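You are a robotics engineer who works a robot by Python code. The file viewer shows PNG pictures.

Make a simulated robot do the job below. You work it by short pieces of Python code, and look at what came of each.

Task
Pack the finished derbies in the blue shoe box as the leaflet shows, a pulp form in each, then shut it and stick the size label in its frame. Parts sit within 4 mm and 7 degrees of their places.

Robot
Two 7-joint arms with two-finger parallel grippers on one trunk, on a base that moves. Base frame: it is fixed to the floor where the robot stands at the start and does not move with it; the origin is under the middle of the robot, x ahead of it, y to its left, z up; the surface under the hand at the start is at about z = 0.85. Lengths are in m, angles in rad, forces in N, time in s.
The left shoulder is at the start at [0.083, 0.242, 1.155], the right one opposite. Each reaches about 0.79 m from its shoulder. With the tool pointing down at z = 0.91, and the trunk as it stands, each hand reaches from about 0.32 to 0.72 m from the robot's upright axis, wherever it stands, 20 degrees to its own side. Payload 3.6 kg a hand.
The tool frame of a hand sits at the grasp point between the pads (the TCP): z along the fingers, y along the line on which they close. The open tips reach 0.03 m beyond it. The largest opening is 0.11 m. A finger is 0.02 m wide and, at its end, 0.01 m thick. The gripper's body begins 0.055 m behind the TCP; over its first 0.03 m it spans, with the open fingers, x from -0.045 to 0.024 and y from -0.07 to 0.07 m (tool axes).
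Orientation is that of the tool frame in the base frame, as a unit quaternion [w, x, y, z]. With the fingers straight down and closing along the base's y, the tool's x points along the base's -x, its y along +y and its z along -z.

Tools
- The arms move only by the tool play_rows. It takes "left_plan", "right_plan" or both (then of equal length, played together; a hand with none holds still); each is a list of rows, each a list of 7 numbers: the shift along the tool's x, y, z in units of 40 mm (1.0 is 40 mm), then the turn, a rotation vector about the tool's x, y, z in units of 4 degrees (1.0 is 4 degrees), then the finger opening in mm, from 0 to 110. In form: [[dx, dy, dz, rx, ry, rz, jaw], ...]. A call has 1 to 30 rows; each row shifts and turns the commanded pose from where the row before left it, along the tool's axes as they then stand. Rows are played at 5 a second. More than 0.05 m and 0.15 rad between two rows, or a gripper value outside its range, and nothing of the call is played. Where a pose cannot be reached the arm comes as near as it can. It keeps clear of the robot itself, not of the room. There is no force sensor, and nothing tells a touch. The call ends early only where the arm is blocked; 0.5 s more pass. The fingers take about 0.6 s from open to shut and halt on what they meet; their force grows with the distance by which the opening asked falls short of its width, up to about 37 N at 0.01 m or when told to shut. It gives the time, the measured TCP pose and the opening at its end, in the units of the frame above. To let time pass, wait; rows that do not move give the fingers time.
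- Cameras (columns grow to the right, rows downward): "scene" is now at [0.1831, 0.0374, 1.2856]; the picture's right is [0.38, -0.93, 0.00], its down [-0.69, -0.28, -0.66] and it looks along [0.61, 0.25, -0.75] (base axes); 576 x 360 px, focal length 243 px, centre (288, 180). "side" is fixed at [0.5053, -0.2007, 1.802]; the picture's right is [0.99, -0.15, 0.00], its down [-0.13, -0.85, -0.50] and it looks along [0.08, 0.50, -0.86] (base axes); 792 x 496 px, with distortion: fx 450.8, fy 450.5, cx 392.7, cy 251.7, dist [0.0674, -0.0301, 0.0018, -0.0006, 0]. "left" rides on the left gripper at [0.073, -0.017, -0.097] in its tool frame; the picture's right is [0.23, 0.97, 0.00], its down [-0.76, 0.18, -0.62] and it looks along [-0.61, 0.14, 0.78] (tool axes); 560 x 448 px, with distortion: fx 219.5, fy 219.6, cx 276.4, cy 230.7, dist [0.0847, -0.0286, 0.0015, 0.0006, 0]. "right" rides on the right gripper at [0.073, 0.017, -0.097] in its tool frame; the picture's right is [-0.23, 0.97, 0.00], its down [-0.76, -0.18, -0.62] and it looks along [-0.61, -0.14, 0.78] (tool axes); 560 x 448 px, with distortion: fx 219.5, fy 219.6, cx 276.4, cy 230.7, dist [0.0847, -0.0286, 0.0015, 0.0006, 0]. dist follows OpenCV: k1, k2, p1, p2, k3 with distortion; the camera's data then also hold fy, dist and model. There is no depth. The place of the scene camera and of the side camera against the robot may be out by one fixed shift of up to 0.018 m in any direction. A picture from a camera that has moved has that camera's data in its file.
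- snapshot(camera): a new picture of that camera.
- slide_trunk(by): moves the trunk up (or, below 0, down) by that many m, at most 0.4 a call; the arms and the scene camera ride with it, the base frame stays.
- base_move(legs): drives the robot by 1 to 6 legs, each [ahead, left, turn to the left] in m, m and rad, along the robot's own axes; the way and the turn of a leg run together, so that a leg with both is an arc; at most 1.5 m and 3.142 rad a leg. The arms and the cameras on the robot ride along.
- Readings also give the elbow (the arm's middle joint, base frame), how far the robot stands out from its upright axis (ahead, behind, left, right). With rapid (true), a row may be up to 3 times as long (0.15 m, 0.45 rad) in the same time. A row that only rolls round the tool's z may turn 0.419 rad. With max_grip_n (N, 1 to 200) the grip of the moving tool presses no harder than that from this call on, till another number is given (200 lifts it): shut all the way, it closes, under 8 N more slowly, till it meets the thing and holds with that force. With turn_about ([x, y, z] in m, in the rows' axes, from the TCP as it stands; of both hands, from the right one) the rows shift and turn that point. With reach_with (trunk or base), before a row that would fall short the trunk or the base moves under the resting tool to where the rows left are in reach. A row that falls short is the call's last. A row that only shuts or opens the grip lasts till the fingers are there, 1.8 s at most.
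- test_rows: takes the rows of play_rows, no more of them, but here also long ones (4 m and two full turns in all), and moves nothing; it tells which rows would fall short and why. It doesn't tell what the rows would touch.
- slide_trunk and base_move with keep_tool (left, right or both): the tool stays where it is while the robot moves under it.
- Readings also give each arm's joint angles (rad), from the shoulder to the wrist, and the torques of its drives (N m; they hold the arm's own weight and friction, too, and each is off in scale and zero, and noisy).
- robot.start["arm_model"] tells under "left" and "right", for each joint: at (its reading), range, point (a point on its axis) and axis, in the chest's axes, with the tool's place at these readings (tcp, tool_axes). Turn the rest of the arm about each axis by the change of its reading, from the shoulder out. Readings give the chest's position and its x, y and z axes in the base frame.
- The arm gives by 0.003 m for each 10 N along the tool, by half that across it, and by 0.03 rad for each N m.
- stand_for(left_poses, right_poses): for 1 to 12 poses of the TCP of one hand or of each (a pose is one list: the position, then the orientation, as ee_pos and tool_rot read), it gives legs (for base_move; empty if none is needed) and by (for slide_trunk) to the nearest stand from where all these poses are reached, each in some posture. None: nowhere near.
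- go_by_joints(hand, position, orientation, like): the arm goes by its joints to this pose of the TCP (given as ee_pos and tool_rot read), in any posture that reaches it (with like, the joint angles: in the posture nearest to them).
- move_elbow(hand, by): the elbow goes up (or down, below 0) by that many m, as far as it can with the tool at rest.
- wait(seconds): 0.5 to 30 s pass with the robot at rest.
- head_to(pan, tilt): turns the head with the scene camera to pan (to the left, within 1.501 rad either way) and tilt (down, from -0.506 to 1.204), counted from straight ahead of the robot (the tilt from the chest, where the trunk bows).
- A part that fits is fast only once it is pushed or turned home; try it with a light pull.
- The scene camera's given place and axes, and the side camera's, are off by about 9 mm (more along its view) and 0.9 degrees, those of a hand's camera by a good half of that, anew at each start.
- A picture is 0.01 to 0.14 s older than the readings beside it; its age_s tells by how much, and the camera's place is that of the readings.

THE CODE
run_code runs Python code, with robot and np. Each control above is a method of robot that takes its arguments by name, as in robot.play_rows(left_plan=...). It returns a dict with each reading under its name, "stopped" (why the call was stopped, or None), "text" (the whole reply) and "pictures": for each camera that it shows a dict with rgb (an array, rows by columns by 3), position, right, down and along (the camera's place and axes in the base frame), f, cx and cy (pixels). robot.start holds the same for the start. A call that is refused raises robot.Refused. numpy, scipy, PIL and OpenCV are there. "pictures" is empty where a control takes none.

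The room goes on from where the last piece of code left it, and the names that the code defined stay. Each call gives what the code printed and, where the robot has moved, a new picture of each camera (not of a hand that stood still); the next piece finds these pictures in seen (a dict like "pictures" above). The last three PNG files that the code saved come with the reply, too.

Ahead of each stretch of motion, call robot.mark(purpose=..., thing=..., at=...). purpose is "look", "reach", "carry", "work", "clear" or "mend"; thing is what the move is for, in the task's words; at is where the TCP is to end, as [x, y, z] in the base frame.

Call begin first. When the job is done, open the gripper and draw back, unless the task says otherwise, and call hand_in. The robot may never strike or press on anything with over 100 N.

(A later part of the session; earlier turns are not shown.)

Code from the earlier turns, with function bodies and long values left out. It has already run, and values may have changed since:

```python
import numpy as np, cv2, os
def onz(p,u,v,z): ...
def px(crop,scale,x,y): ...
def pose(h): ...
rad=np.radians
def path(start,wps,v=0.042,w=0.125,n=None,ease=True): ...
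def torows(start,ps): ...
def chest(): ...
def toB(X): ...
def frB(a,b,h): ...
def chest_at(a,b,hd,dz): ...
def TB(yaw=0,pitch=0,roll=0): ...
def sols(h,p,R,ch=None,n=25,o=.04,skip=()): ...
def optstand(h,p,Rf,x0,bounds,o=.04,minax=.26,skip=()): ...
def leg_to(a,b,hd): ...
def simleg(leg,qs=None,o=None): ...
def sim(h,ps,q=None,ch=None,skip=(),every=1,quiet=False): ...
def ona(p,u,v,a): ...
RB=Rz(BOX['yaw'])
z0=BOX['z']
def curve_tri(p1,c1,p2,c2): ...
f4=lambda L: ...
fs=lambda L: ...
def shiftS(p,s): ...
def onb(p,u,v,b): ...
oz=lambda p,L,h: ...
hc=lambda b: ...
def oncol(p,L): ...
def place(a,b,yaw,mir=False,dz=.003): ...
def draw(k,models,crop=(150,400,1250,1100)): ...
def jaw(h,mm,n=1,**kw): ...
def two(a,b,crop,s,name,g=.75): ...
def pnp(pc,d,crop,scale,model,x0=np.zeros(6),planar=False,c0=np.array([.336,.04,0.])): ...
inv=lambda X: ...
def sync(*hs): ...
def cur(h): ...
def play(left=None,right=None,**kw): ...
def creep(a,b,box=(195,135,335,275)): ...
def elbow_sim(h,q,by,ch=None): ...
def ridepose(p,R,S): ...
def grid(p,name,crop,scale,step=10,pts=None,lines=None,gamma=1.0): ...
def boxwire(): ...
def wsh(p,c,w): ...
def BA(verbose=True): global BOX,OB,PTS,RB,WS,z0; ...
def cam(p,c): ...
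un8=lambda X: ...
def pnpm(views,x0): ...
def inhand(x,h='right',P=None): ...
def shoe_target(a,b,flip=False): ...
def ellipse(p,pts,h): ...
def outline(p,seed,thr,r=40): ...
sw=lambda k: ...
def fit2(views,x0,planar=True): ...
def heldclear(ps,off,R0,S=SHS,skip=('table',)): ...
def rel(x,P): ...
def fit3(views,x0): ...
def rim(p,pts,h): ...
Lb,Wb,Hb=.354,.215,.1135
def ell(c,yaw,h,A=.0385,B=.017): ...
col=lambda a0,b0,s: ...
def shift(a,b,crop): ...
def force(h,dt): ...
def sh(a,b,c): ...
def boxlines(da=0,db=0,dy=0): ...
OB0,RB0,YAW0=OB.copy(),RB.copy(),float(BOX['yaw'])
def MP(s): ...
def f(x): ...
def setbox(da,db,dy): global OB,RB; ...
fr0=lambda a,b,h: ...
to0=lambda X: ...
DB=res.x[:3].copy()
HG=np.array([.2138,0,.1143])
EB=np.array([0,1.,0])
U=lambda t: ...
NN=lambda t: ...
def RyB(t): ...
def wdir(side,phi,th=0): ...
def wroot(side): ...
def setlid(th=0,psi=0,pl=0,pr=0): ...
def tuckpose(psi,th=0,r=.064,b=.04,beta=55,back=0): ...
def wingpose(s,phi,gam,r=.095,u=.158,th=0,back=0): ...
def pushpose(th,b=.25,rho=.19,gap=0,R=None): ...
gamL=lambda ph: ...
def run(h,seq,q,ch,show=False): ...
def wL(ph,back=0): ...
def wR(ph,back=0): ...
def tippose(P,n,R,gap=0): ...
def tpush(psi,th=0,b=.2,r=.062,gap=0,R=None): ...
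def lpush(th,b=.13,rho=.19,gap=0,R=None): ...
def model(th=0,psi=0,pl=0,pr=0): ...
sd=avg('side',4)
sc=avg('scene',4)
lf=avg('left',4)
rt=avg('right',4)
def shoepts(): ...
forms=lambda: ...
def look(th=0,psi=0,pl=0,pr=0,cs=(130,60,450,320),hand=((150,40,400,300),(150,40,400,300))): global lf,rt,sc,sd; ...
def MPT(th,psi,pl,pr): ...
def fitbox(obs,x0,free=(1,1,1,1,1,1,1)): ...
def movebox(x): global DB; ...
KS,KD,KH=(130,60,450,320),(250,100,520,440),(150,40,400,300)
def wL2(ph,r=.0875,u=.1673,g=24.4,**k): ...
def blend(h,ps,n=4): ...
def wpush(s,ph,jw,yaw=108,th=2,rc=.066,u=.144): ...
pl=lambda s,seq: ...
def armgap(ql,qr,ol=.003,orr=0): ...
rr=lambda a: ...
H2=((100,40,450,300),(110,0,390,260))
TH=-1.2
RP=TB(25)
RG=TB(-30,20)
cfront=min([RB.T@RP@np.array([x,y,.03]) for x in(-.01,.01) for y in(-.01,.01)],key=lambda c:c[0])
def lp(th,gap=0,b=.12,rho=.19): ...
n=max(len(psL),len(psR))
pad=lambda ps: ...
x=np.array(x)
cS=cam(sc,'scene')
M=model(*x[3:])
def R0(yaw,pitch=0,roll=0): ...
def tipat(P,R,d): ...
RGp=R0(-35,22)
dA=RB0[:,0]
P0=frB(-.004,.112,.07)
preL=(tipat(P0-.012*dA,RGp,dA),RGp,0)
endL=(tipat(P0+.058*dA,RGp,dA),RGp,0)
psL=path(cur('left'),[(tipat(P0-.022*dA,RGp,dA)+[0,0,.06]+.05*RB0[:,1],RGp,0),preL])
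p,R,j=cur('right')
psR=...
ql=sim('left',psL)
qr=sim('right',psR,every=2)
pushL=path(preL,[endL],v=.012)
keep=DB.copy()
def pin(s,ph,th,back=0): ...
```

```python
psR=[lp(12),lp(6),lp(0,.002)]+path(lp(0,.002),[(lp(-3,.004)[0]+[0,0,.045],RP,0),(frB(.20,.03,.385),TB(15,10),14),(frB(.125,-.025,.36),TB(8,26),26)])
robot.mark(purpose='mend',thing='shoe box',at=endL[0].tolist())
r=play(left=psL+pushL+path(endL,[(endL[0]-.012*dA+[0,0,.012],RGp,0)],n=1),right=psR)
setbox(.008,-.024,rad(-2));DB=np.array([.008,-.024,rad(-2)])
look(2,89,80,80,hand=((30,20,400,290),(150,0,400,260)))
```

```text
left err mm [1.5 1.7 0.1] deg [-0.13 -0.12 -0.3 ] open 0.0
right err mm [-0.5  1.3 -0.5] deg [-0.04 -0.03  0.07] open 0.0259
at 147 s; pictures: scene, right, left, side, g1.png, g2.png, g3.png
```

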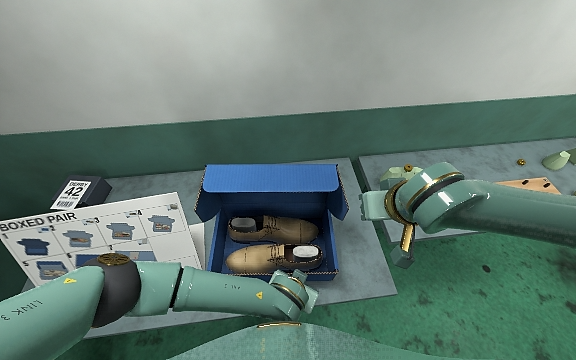

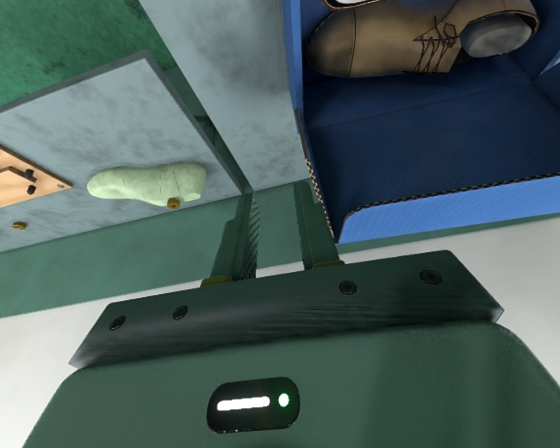

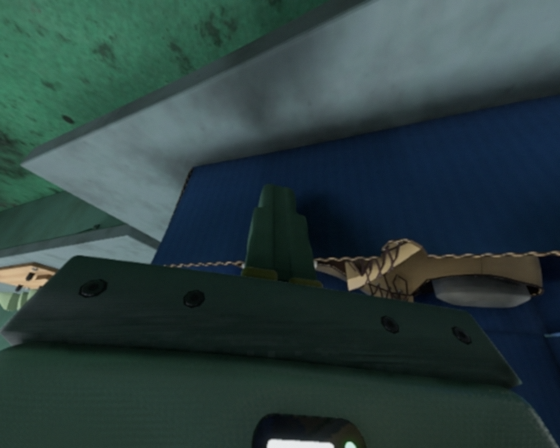

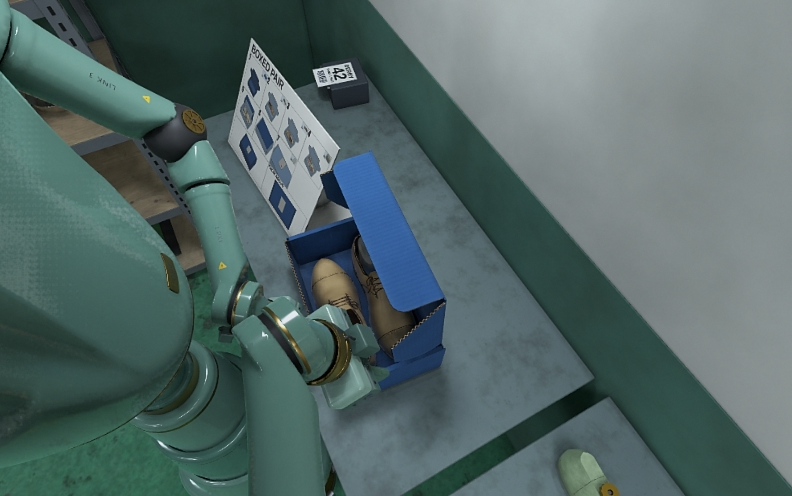

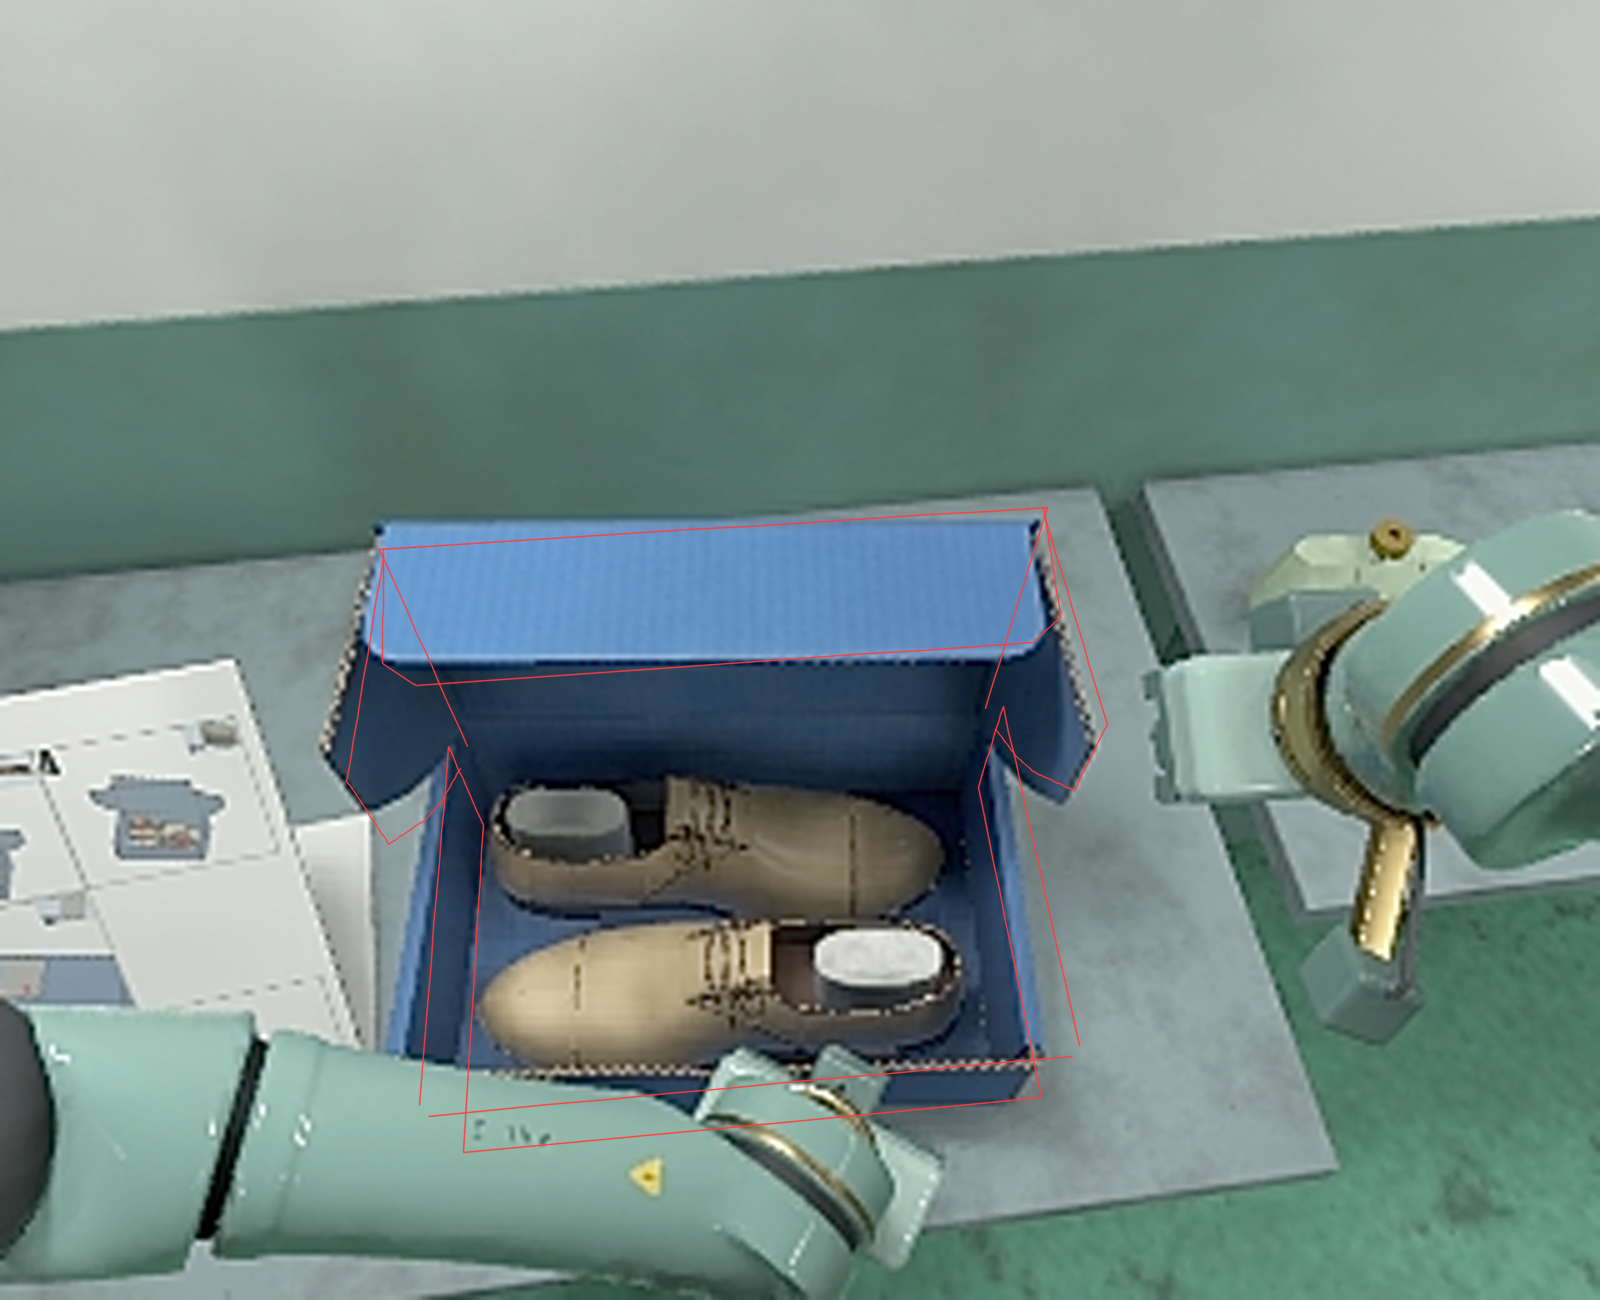

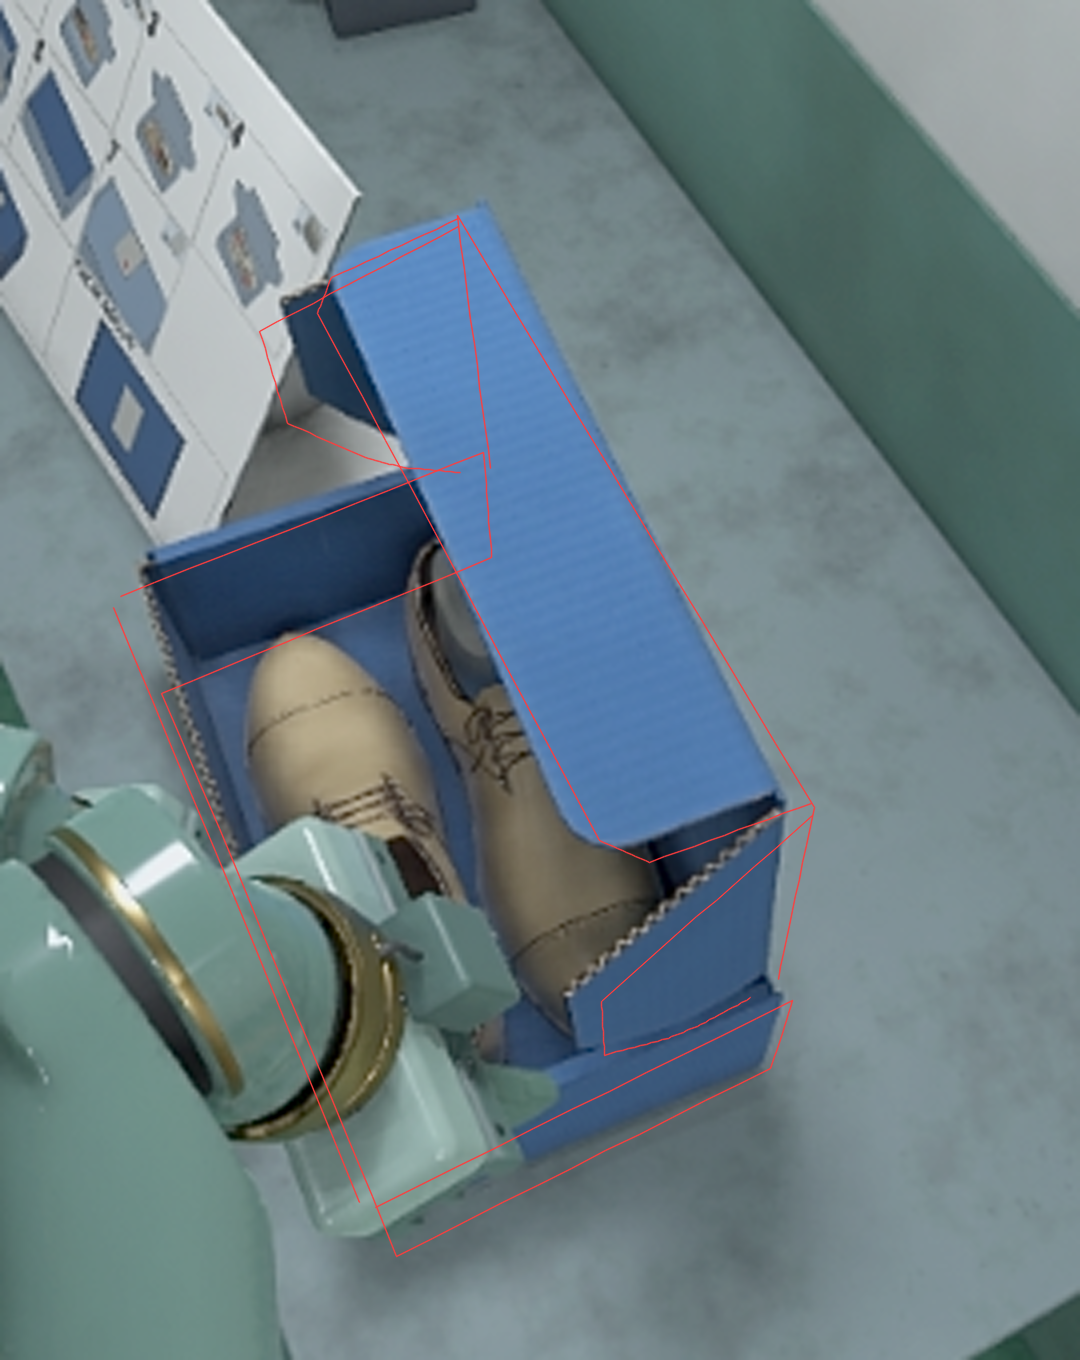

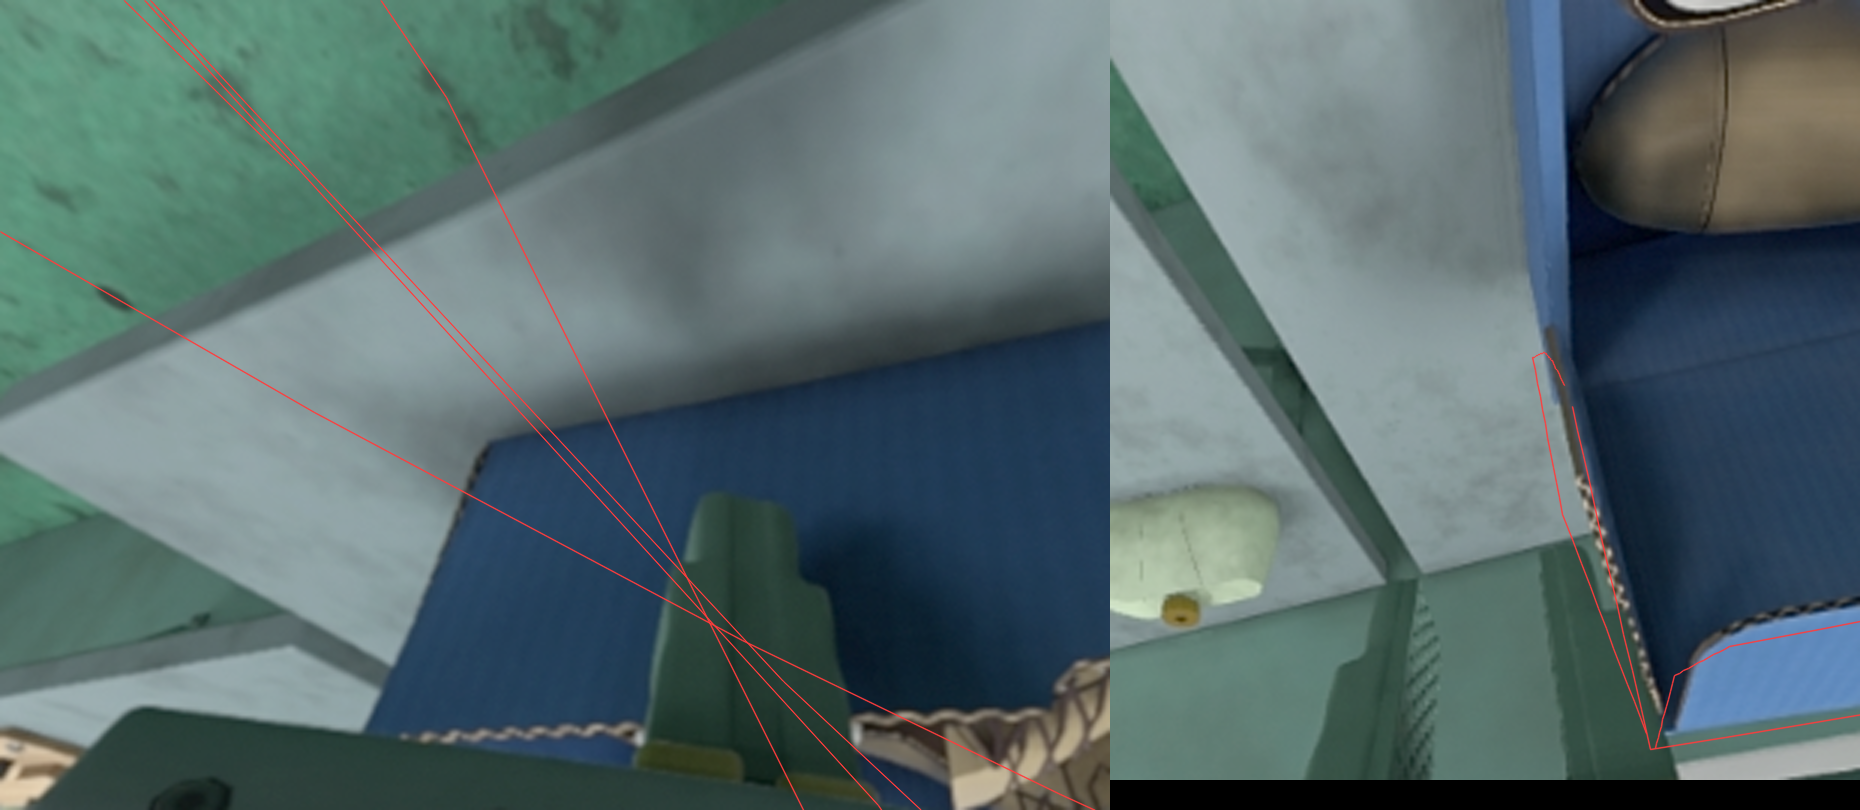

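```python
H3=((30,20,400,290),(150,0,400,260))
x=fitbox([(cam(lf,'left'),H3[0],3,[('FRb',484,445),(('FLb','FRb'),1100,321),(('fwL','fwR'),500,735)]),
 (cam(rt,'right'),H3[1],3,[('wRb',1551-1110,330),('wRt',1581-1110,480),(('hL','hR'),1750-1110,357),(('tL','tR'),1800-1110,610),(('RiB','RiF'),1563-1110,50),(('BRb','FRb'),1512-1110,130)]),
 (cam(sd,'side'),KD,4,[('BRb',768,1072),('BRt',783,996),('FLt',150,552),('fwL',143,568),('wRt',568,995),('wRb',578,1050),('wLt',284,302),('wLb',310,393),('wRr',779,812),(('tL','tR'),440,545)]),
 (cam(sc,'scene'),KS,5,[('FRb',1010,1100),(('cL','cR'),600,522),(('tL','tR'),800,659),('wRt',1095,742),('wRb',1062,802),('wLt',324,750),('wLb',368,813),('fwR',1036,1064)])],[10,10,-4,5,89,79,77])
movebox(x);TH,PSI,PL,PR=x[3:]
M=model(*x[3:])
grid(cam(sc,'scene'),'g1.png',(185,150,365,300),9,0,lines=M+forms(),pts=shoepts(),gamma=.7)
grid(cam(sd,'side'),'g2.png',(275,200,455,400),7,0,lines=M[:2]+forms(),pts=shoepts(),gamma=.6)
grid(cam(rt,'right'),'g3.png',(270,0,560,140),6,0,lines=M[:1]+forms(),pts=shoepts(),gamma=.6)
```

```text
da,db,dyaw,th,psi,pl,pr [ 9.9 10.7 -4.2  4.3 88.6 78.  78. ] res [-1.  -1.1 -0.1  1.5 -0.5  0.6  0.4 -0.9  1.6  0.1 -0.6 -1.4 -1.5 -1.9 -0.   0.2 -0.2  0.6 -0.3 -0.8  0.6  0.3  1.2 -0.9  0.2  0.3  1.2 -0.3  1.   1.1  0.8
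  0.3  0.9 -1.  -1.1 -0.4  0.8 -0.   0.3 -0.   0.8 -0.1 -0.3  0.3 -0.1]
box from start [ 0.0183 -0.0137] -6.15
at 147 s; pictures: g1.png, g2.png, g3.png
```

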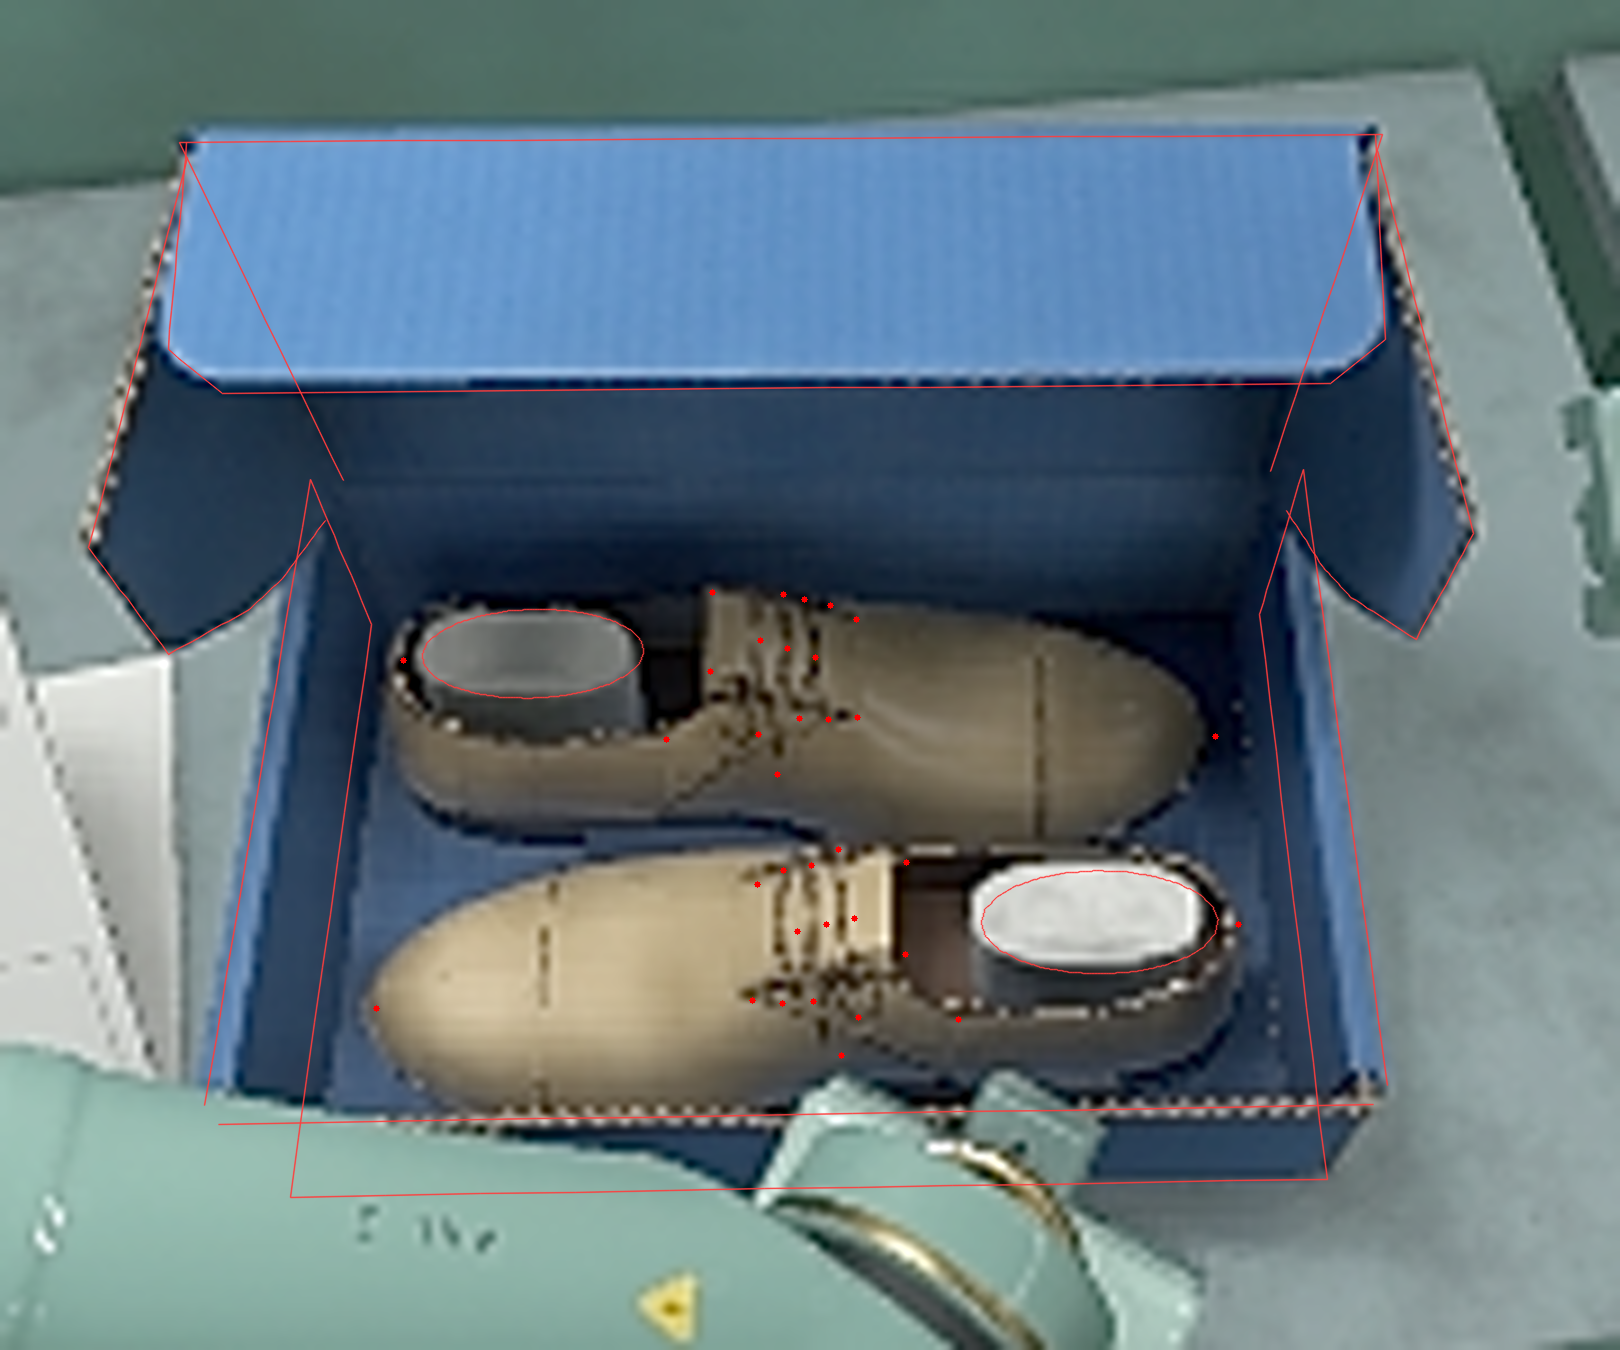

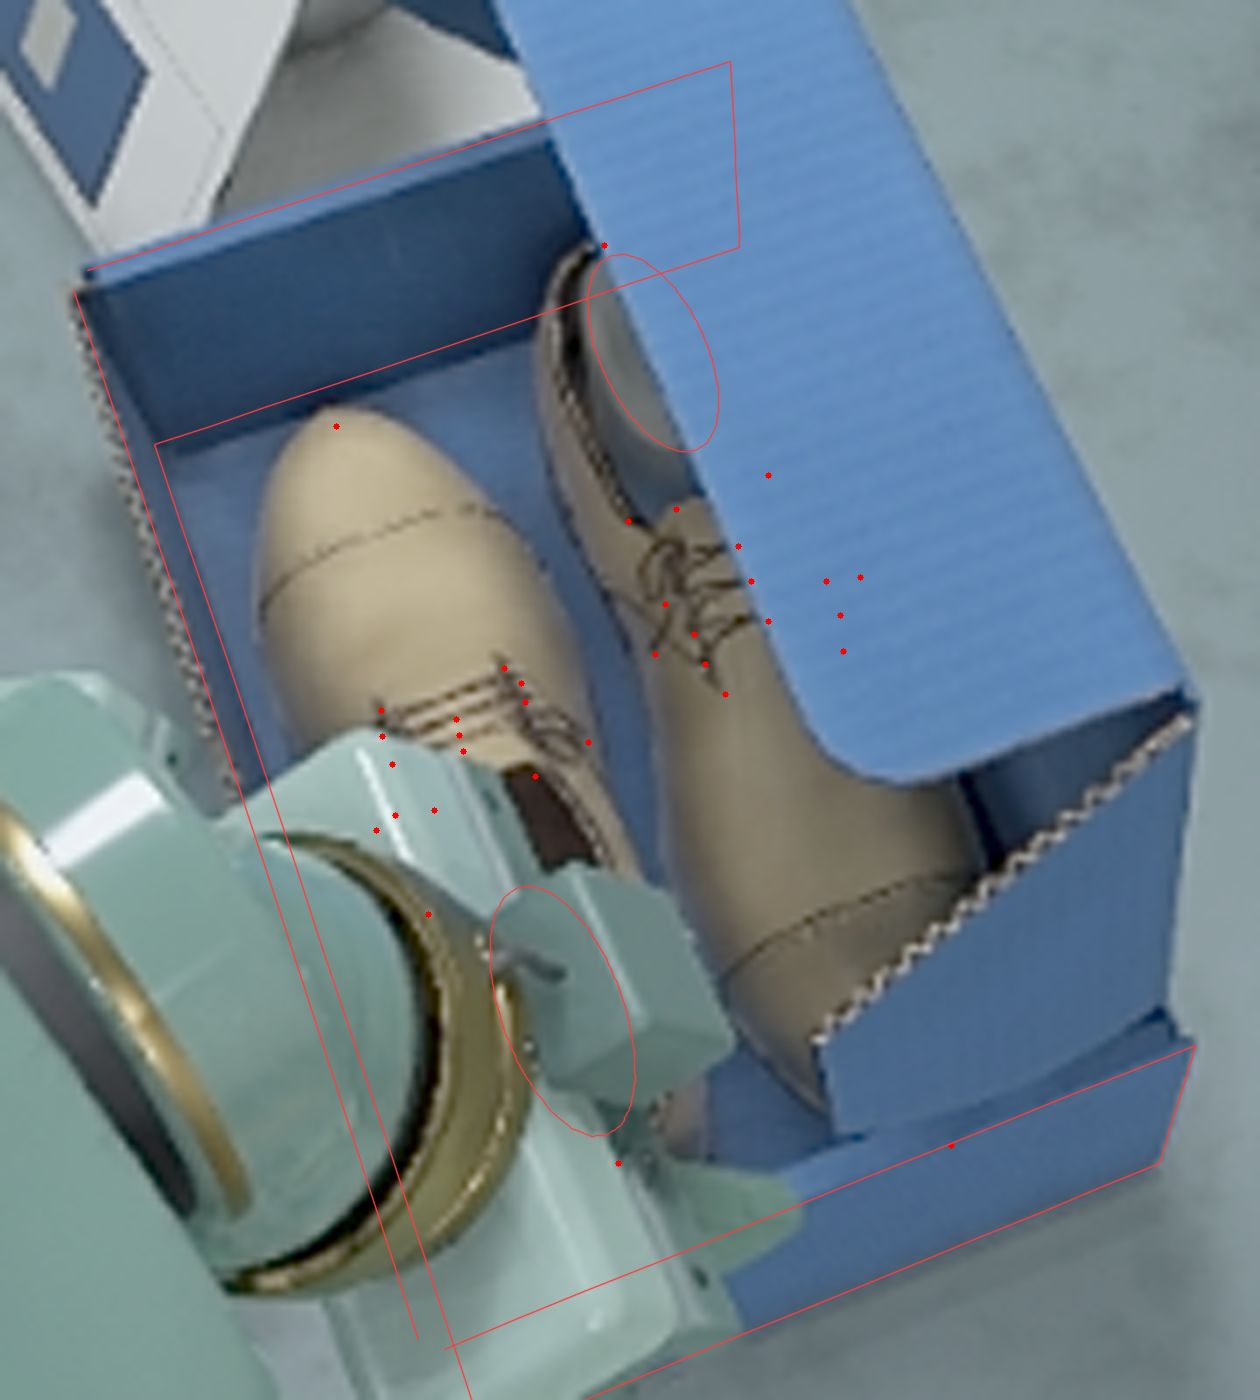

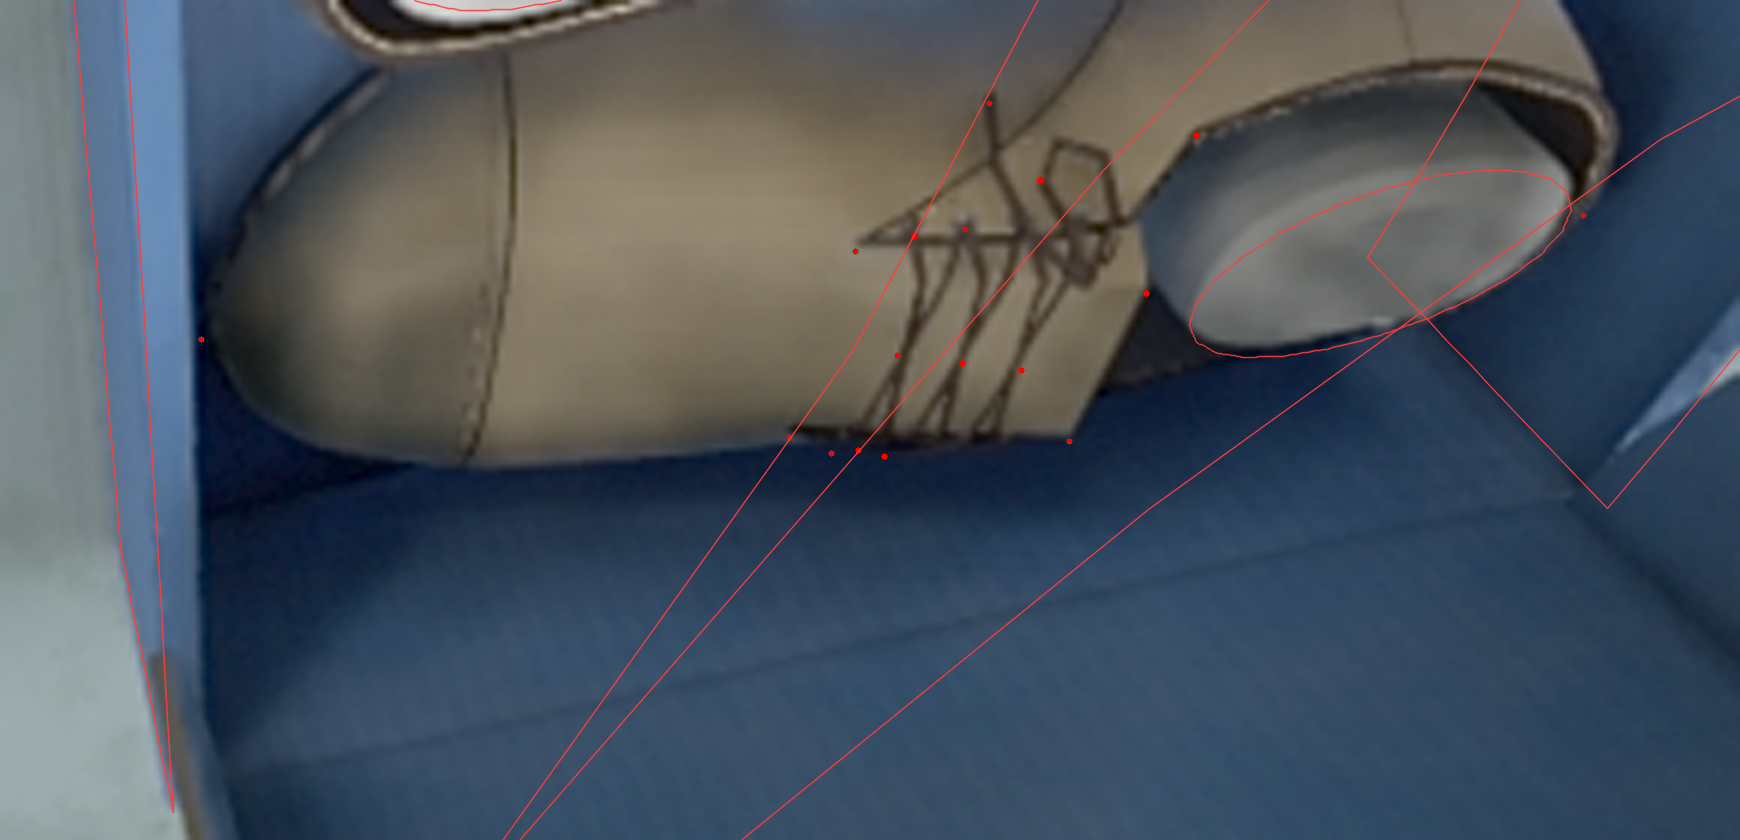

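```python
setlid(TH,PSI,PL,PR)
def pin(s,ph,th,back=0): return wingpose(s,ph,30,r=.099,u=.152,th=th,back=back)
psL=path(cur('left'),[(frB(-.035,.15,.18),TB(-30,24),6),(frB(-.01,.29,.28),TB(-20,29),20),(*pin('left',PL,TH,.06),24),(*pin('left',PL,TH),20)])
psR=path(cur('right'),[(pin('right',PR,TH,.07)[0]+RB@[0,-.003,0],pin('right',PR,TH)[1],26),(*pin('right',PR,TH,.04),24),(*pin('right',PR,TH),20)],n=len(psL))
sim('left',psL,every=2);sim('right',psR,every=2)
robot.mark(purpose='mend',thing='lid wings',at=psL[-1][0].tolist())
r=play(left=psL,right=psR)
H4=((170,40,400,300),(160,40,390,300))
look(TH,PSI,PL,PR,hand=H4)
```

```text
0 [-0.038  0.119  0.125] [ 0.65  0.14 -1.86  1.48  0.57 -1.27  1.66] e0.000 clr 0.018 wF 22 elb [-0.1   0.42  0.42]
2 [-0.033  0.161  0.193] [ 0.72  0.33 -1.82  1.85  0.63 -1.47  1.72] e0.000 clr 0.053 wF 23 elb [-0.09  0.48  0.44]
4 [-0.023  0.223  0.244] [ 0.77  0.55 -1.78  2.11  0.66 -1.56  1.79] e0.000 clr 0.100 wF 23 elb [-0.09  0.54  0.47]
6 [-0.009  0.293  0.281] [ 0.83  0.8  -1.75  2.29  0.64 -1.51  1.78] e0.000 clr 0.104 wingL 22 elb [-0.11  0.61  0.51]
8 [0.038 0.353 0.303] [ 0.92  0.98 -1.71  2.27  0.64 -1.33  1.69] e0.000 clr 0.040 wingL 22 elb [-0.13  0.64  0.55]
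10 [0.097 0.364 0.277] [ 0.94  0.9  -1.69  2.04  0.62 -1.18  1.63] e0.000 clr 0.009 wingL 10 elb [-0.12  0.63  0.55]
11 [0.106 0.363 0.259] [ 0.92  0.86 -1.69  1.96  0.58 -1.13  1.62] e0.000 clr 0.008 wingL 18 elb [-0.11  0.62  0.54]
worst (np.float64(0.008470612475505783), 'wingL', 18)
0 [ 0.056 -0.039  0.357] [ 0.77  0.96 -1.31  2.36  1.07 -1.77  1.86] e0.000 clr 0.058 tuck 22 elb [-0.11 -0.32  0.54]
2 [ 0.06  -0.031  0.343] [ 0.74  0.94 -1.34  2.34  0.92 -1.69  1.8 ] e0.000 clr 0.048 tuck 22 elb [-0.11 -0.32  0.53]
4 [ 0.064 -0.023  0.326] [ 0.7   0.93 -1.37  2.29  0.78 -1.59  1.73] e0.000 clr 0.038 wingR 22 elb [-0.12 -0.32  0.52]
6 [ 0.073 -0.016  0.306] [ 0.68  0.89 -1.4   2.22  0.68 -1.5   1.68] e0.000 clr 0.021 wingR 22 elb [-0.12 -0.31  0.51]
8 [ 0.088 -0.012  0.285] [ 0.68  0.85 -1.41  2.12  0.64 -1.43  1.65] e0.000 clr 0.010 wingR 10 elb [-0.11 -0.3   0.5 ]
10 [ 0.102 -0.009  0.264] [ 0.68  0.81 -1.42  2.01  0.6  -1.35  1.61] e0.000 clr 0.009 wingR 6 elb [-0.11 -0.29  0.5 ]
11 [ 0.106 -0.009  0.259] [ 0.68  0.8  -1.42  1.99  0.59 -1.33  1.6 ] e0.000 clr 0.008 wingR 6 elb [-0.11 -0.29  0.49]
worst (np.float64(0.008494895551922996), 'wingR', 6)
left err mm [0.4 0.4 2. ] deg [-0.04  0.1  -0.17] open 0.0207
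right err mm [-0.3  1.8  0. ] deg [0.2  0.12 0.11] open 0.0201
at 151 s; pictures: scene, right, left, side, g1.png, g2.png, g3.png
```

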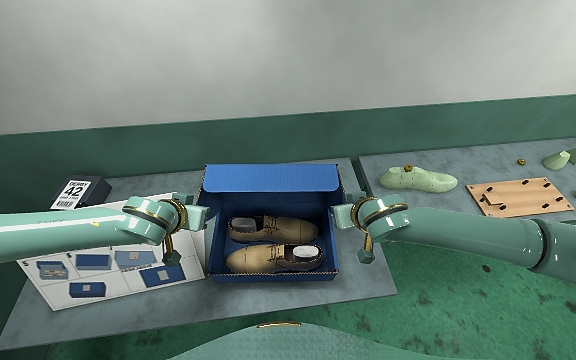

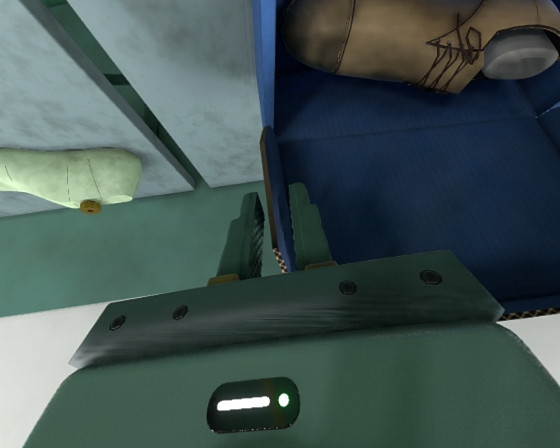

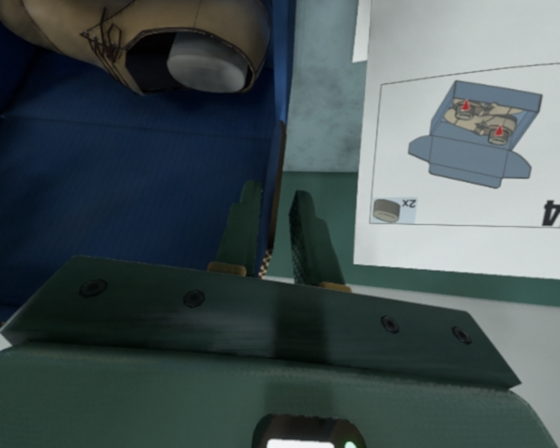

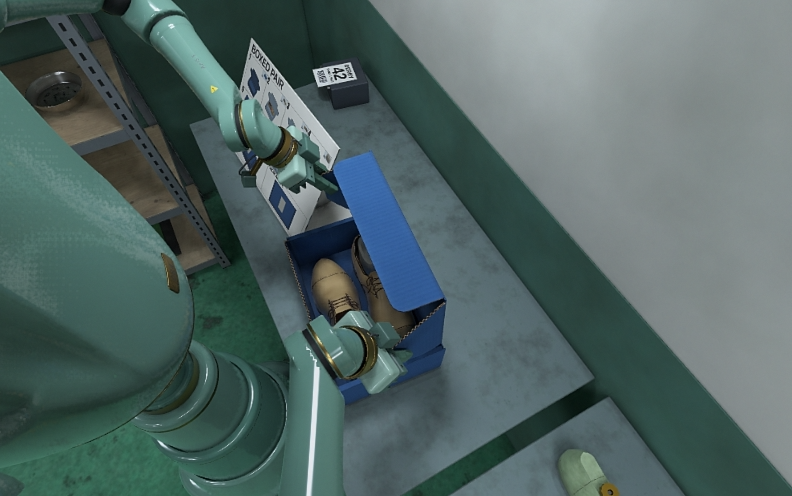

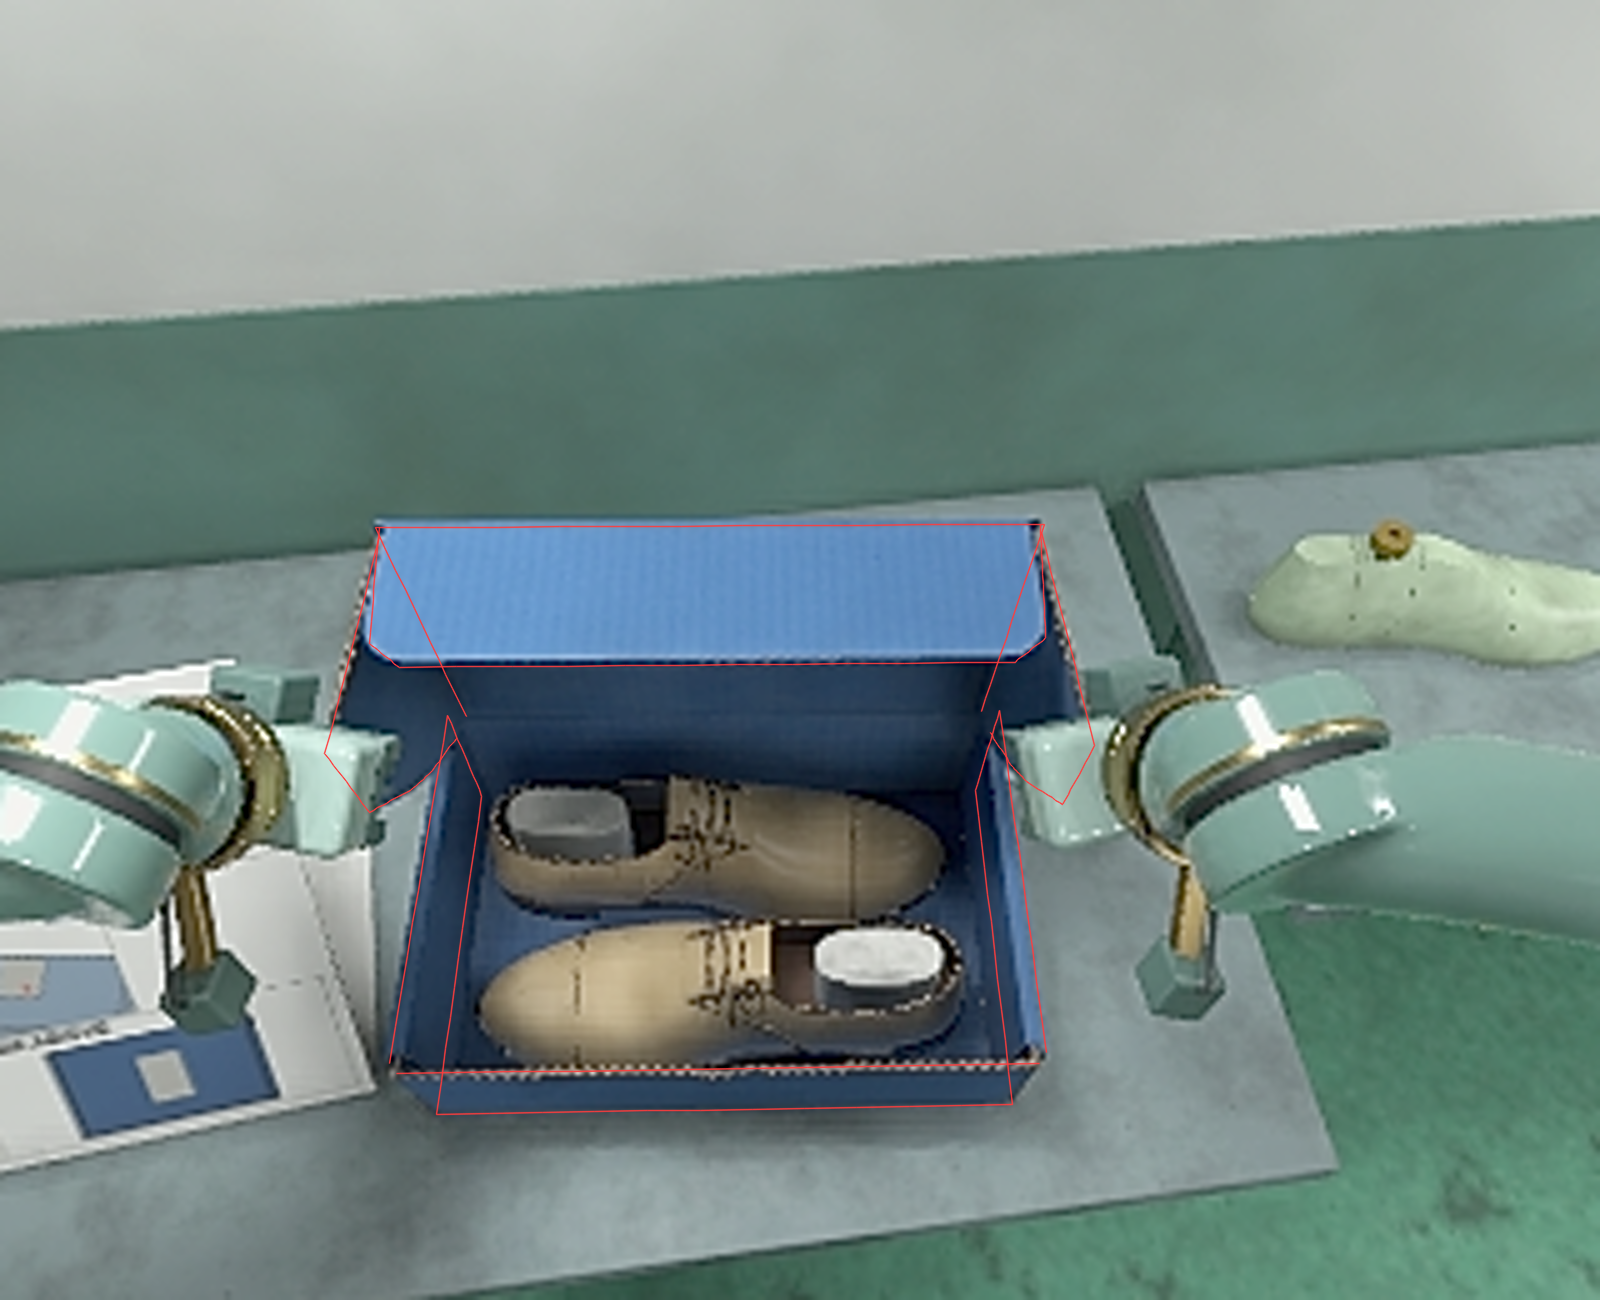

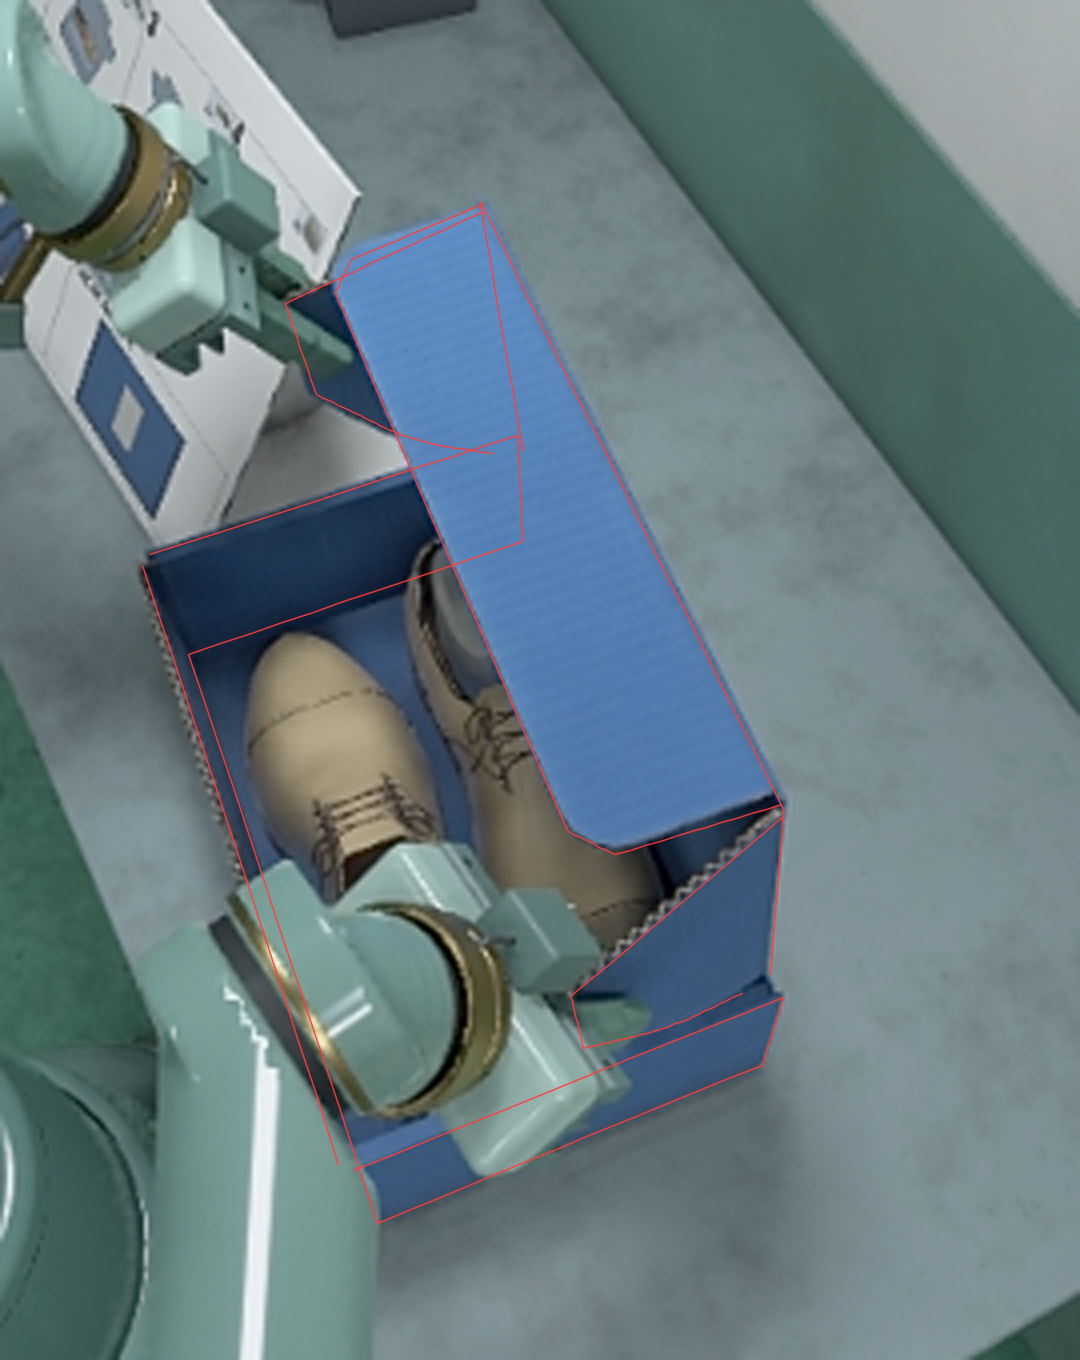

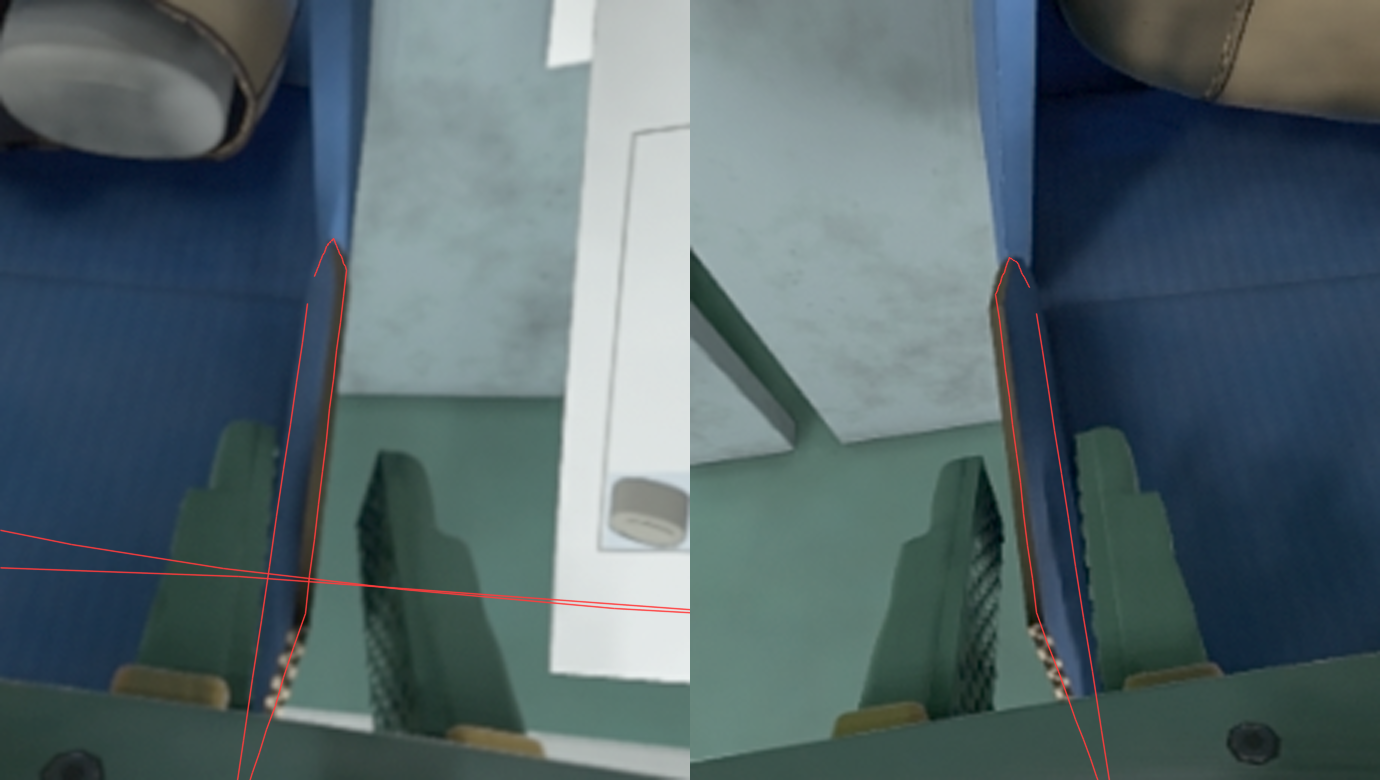

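```python
seq=[(82,TH,13),(88,TH,7),(93,TH,4),(94,TH,.6),(94,TH,.6),(94,7,.6),(94,12,.6),(94,17,.6),(94,22,.6)]
robot.mark(purpose='work',thing='lid',at=pin('left',94,38)[0].tolist())
sdP=sd
r=play(left=[(*pin('left',a,t),j) for a,t,j in seq],right=[(*pin('right',a,t),j) for a,t,j in seq])
look(22,PSI,94,94,hand=H4)
```

```text
left err mm [1.6 1.4 1.4] deg [ 0.22 -0.73 -0.32] open 0.0027
right err mm [0.2 1.1 1.9] deg [ 0.24 -0.66 -0.02] open 0.0026
at 153 s; pictures: scene, right, left, side, g1.png, g2.png, g3.png
```

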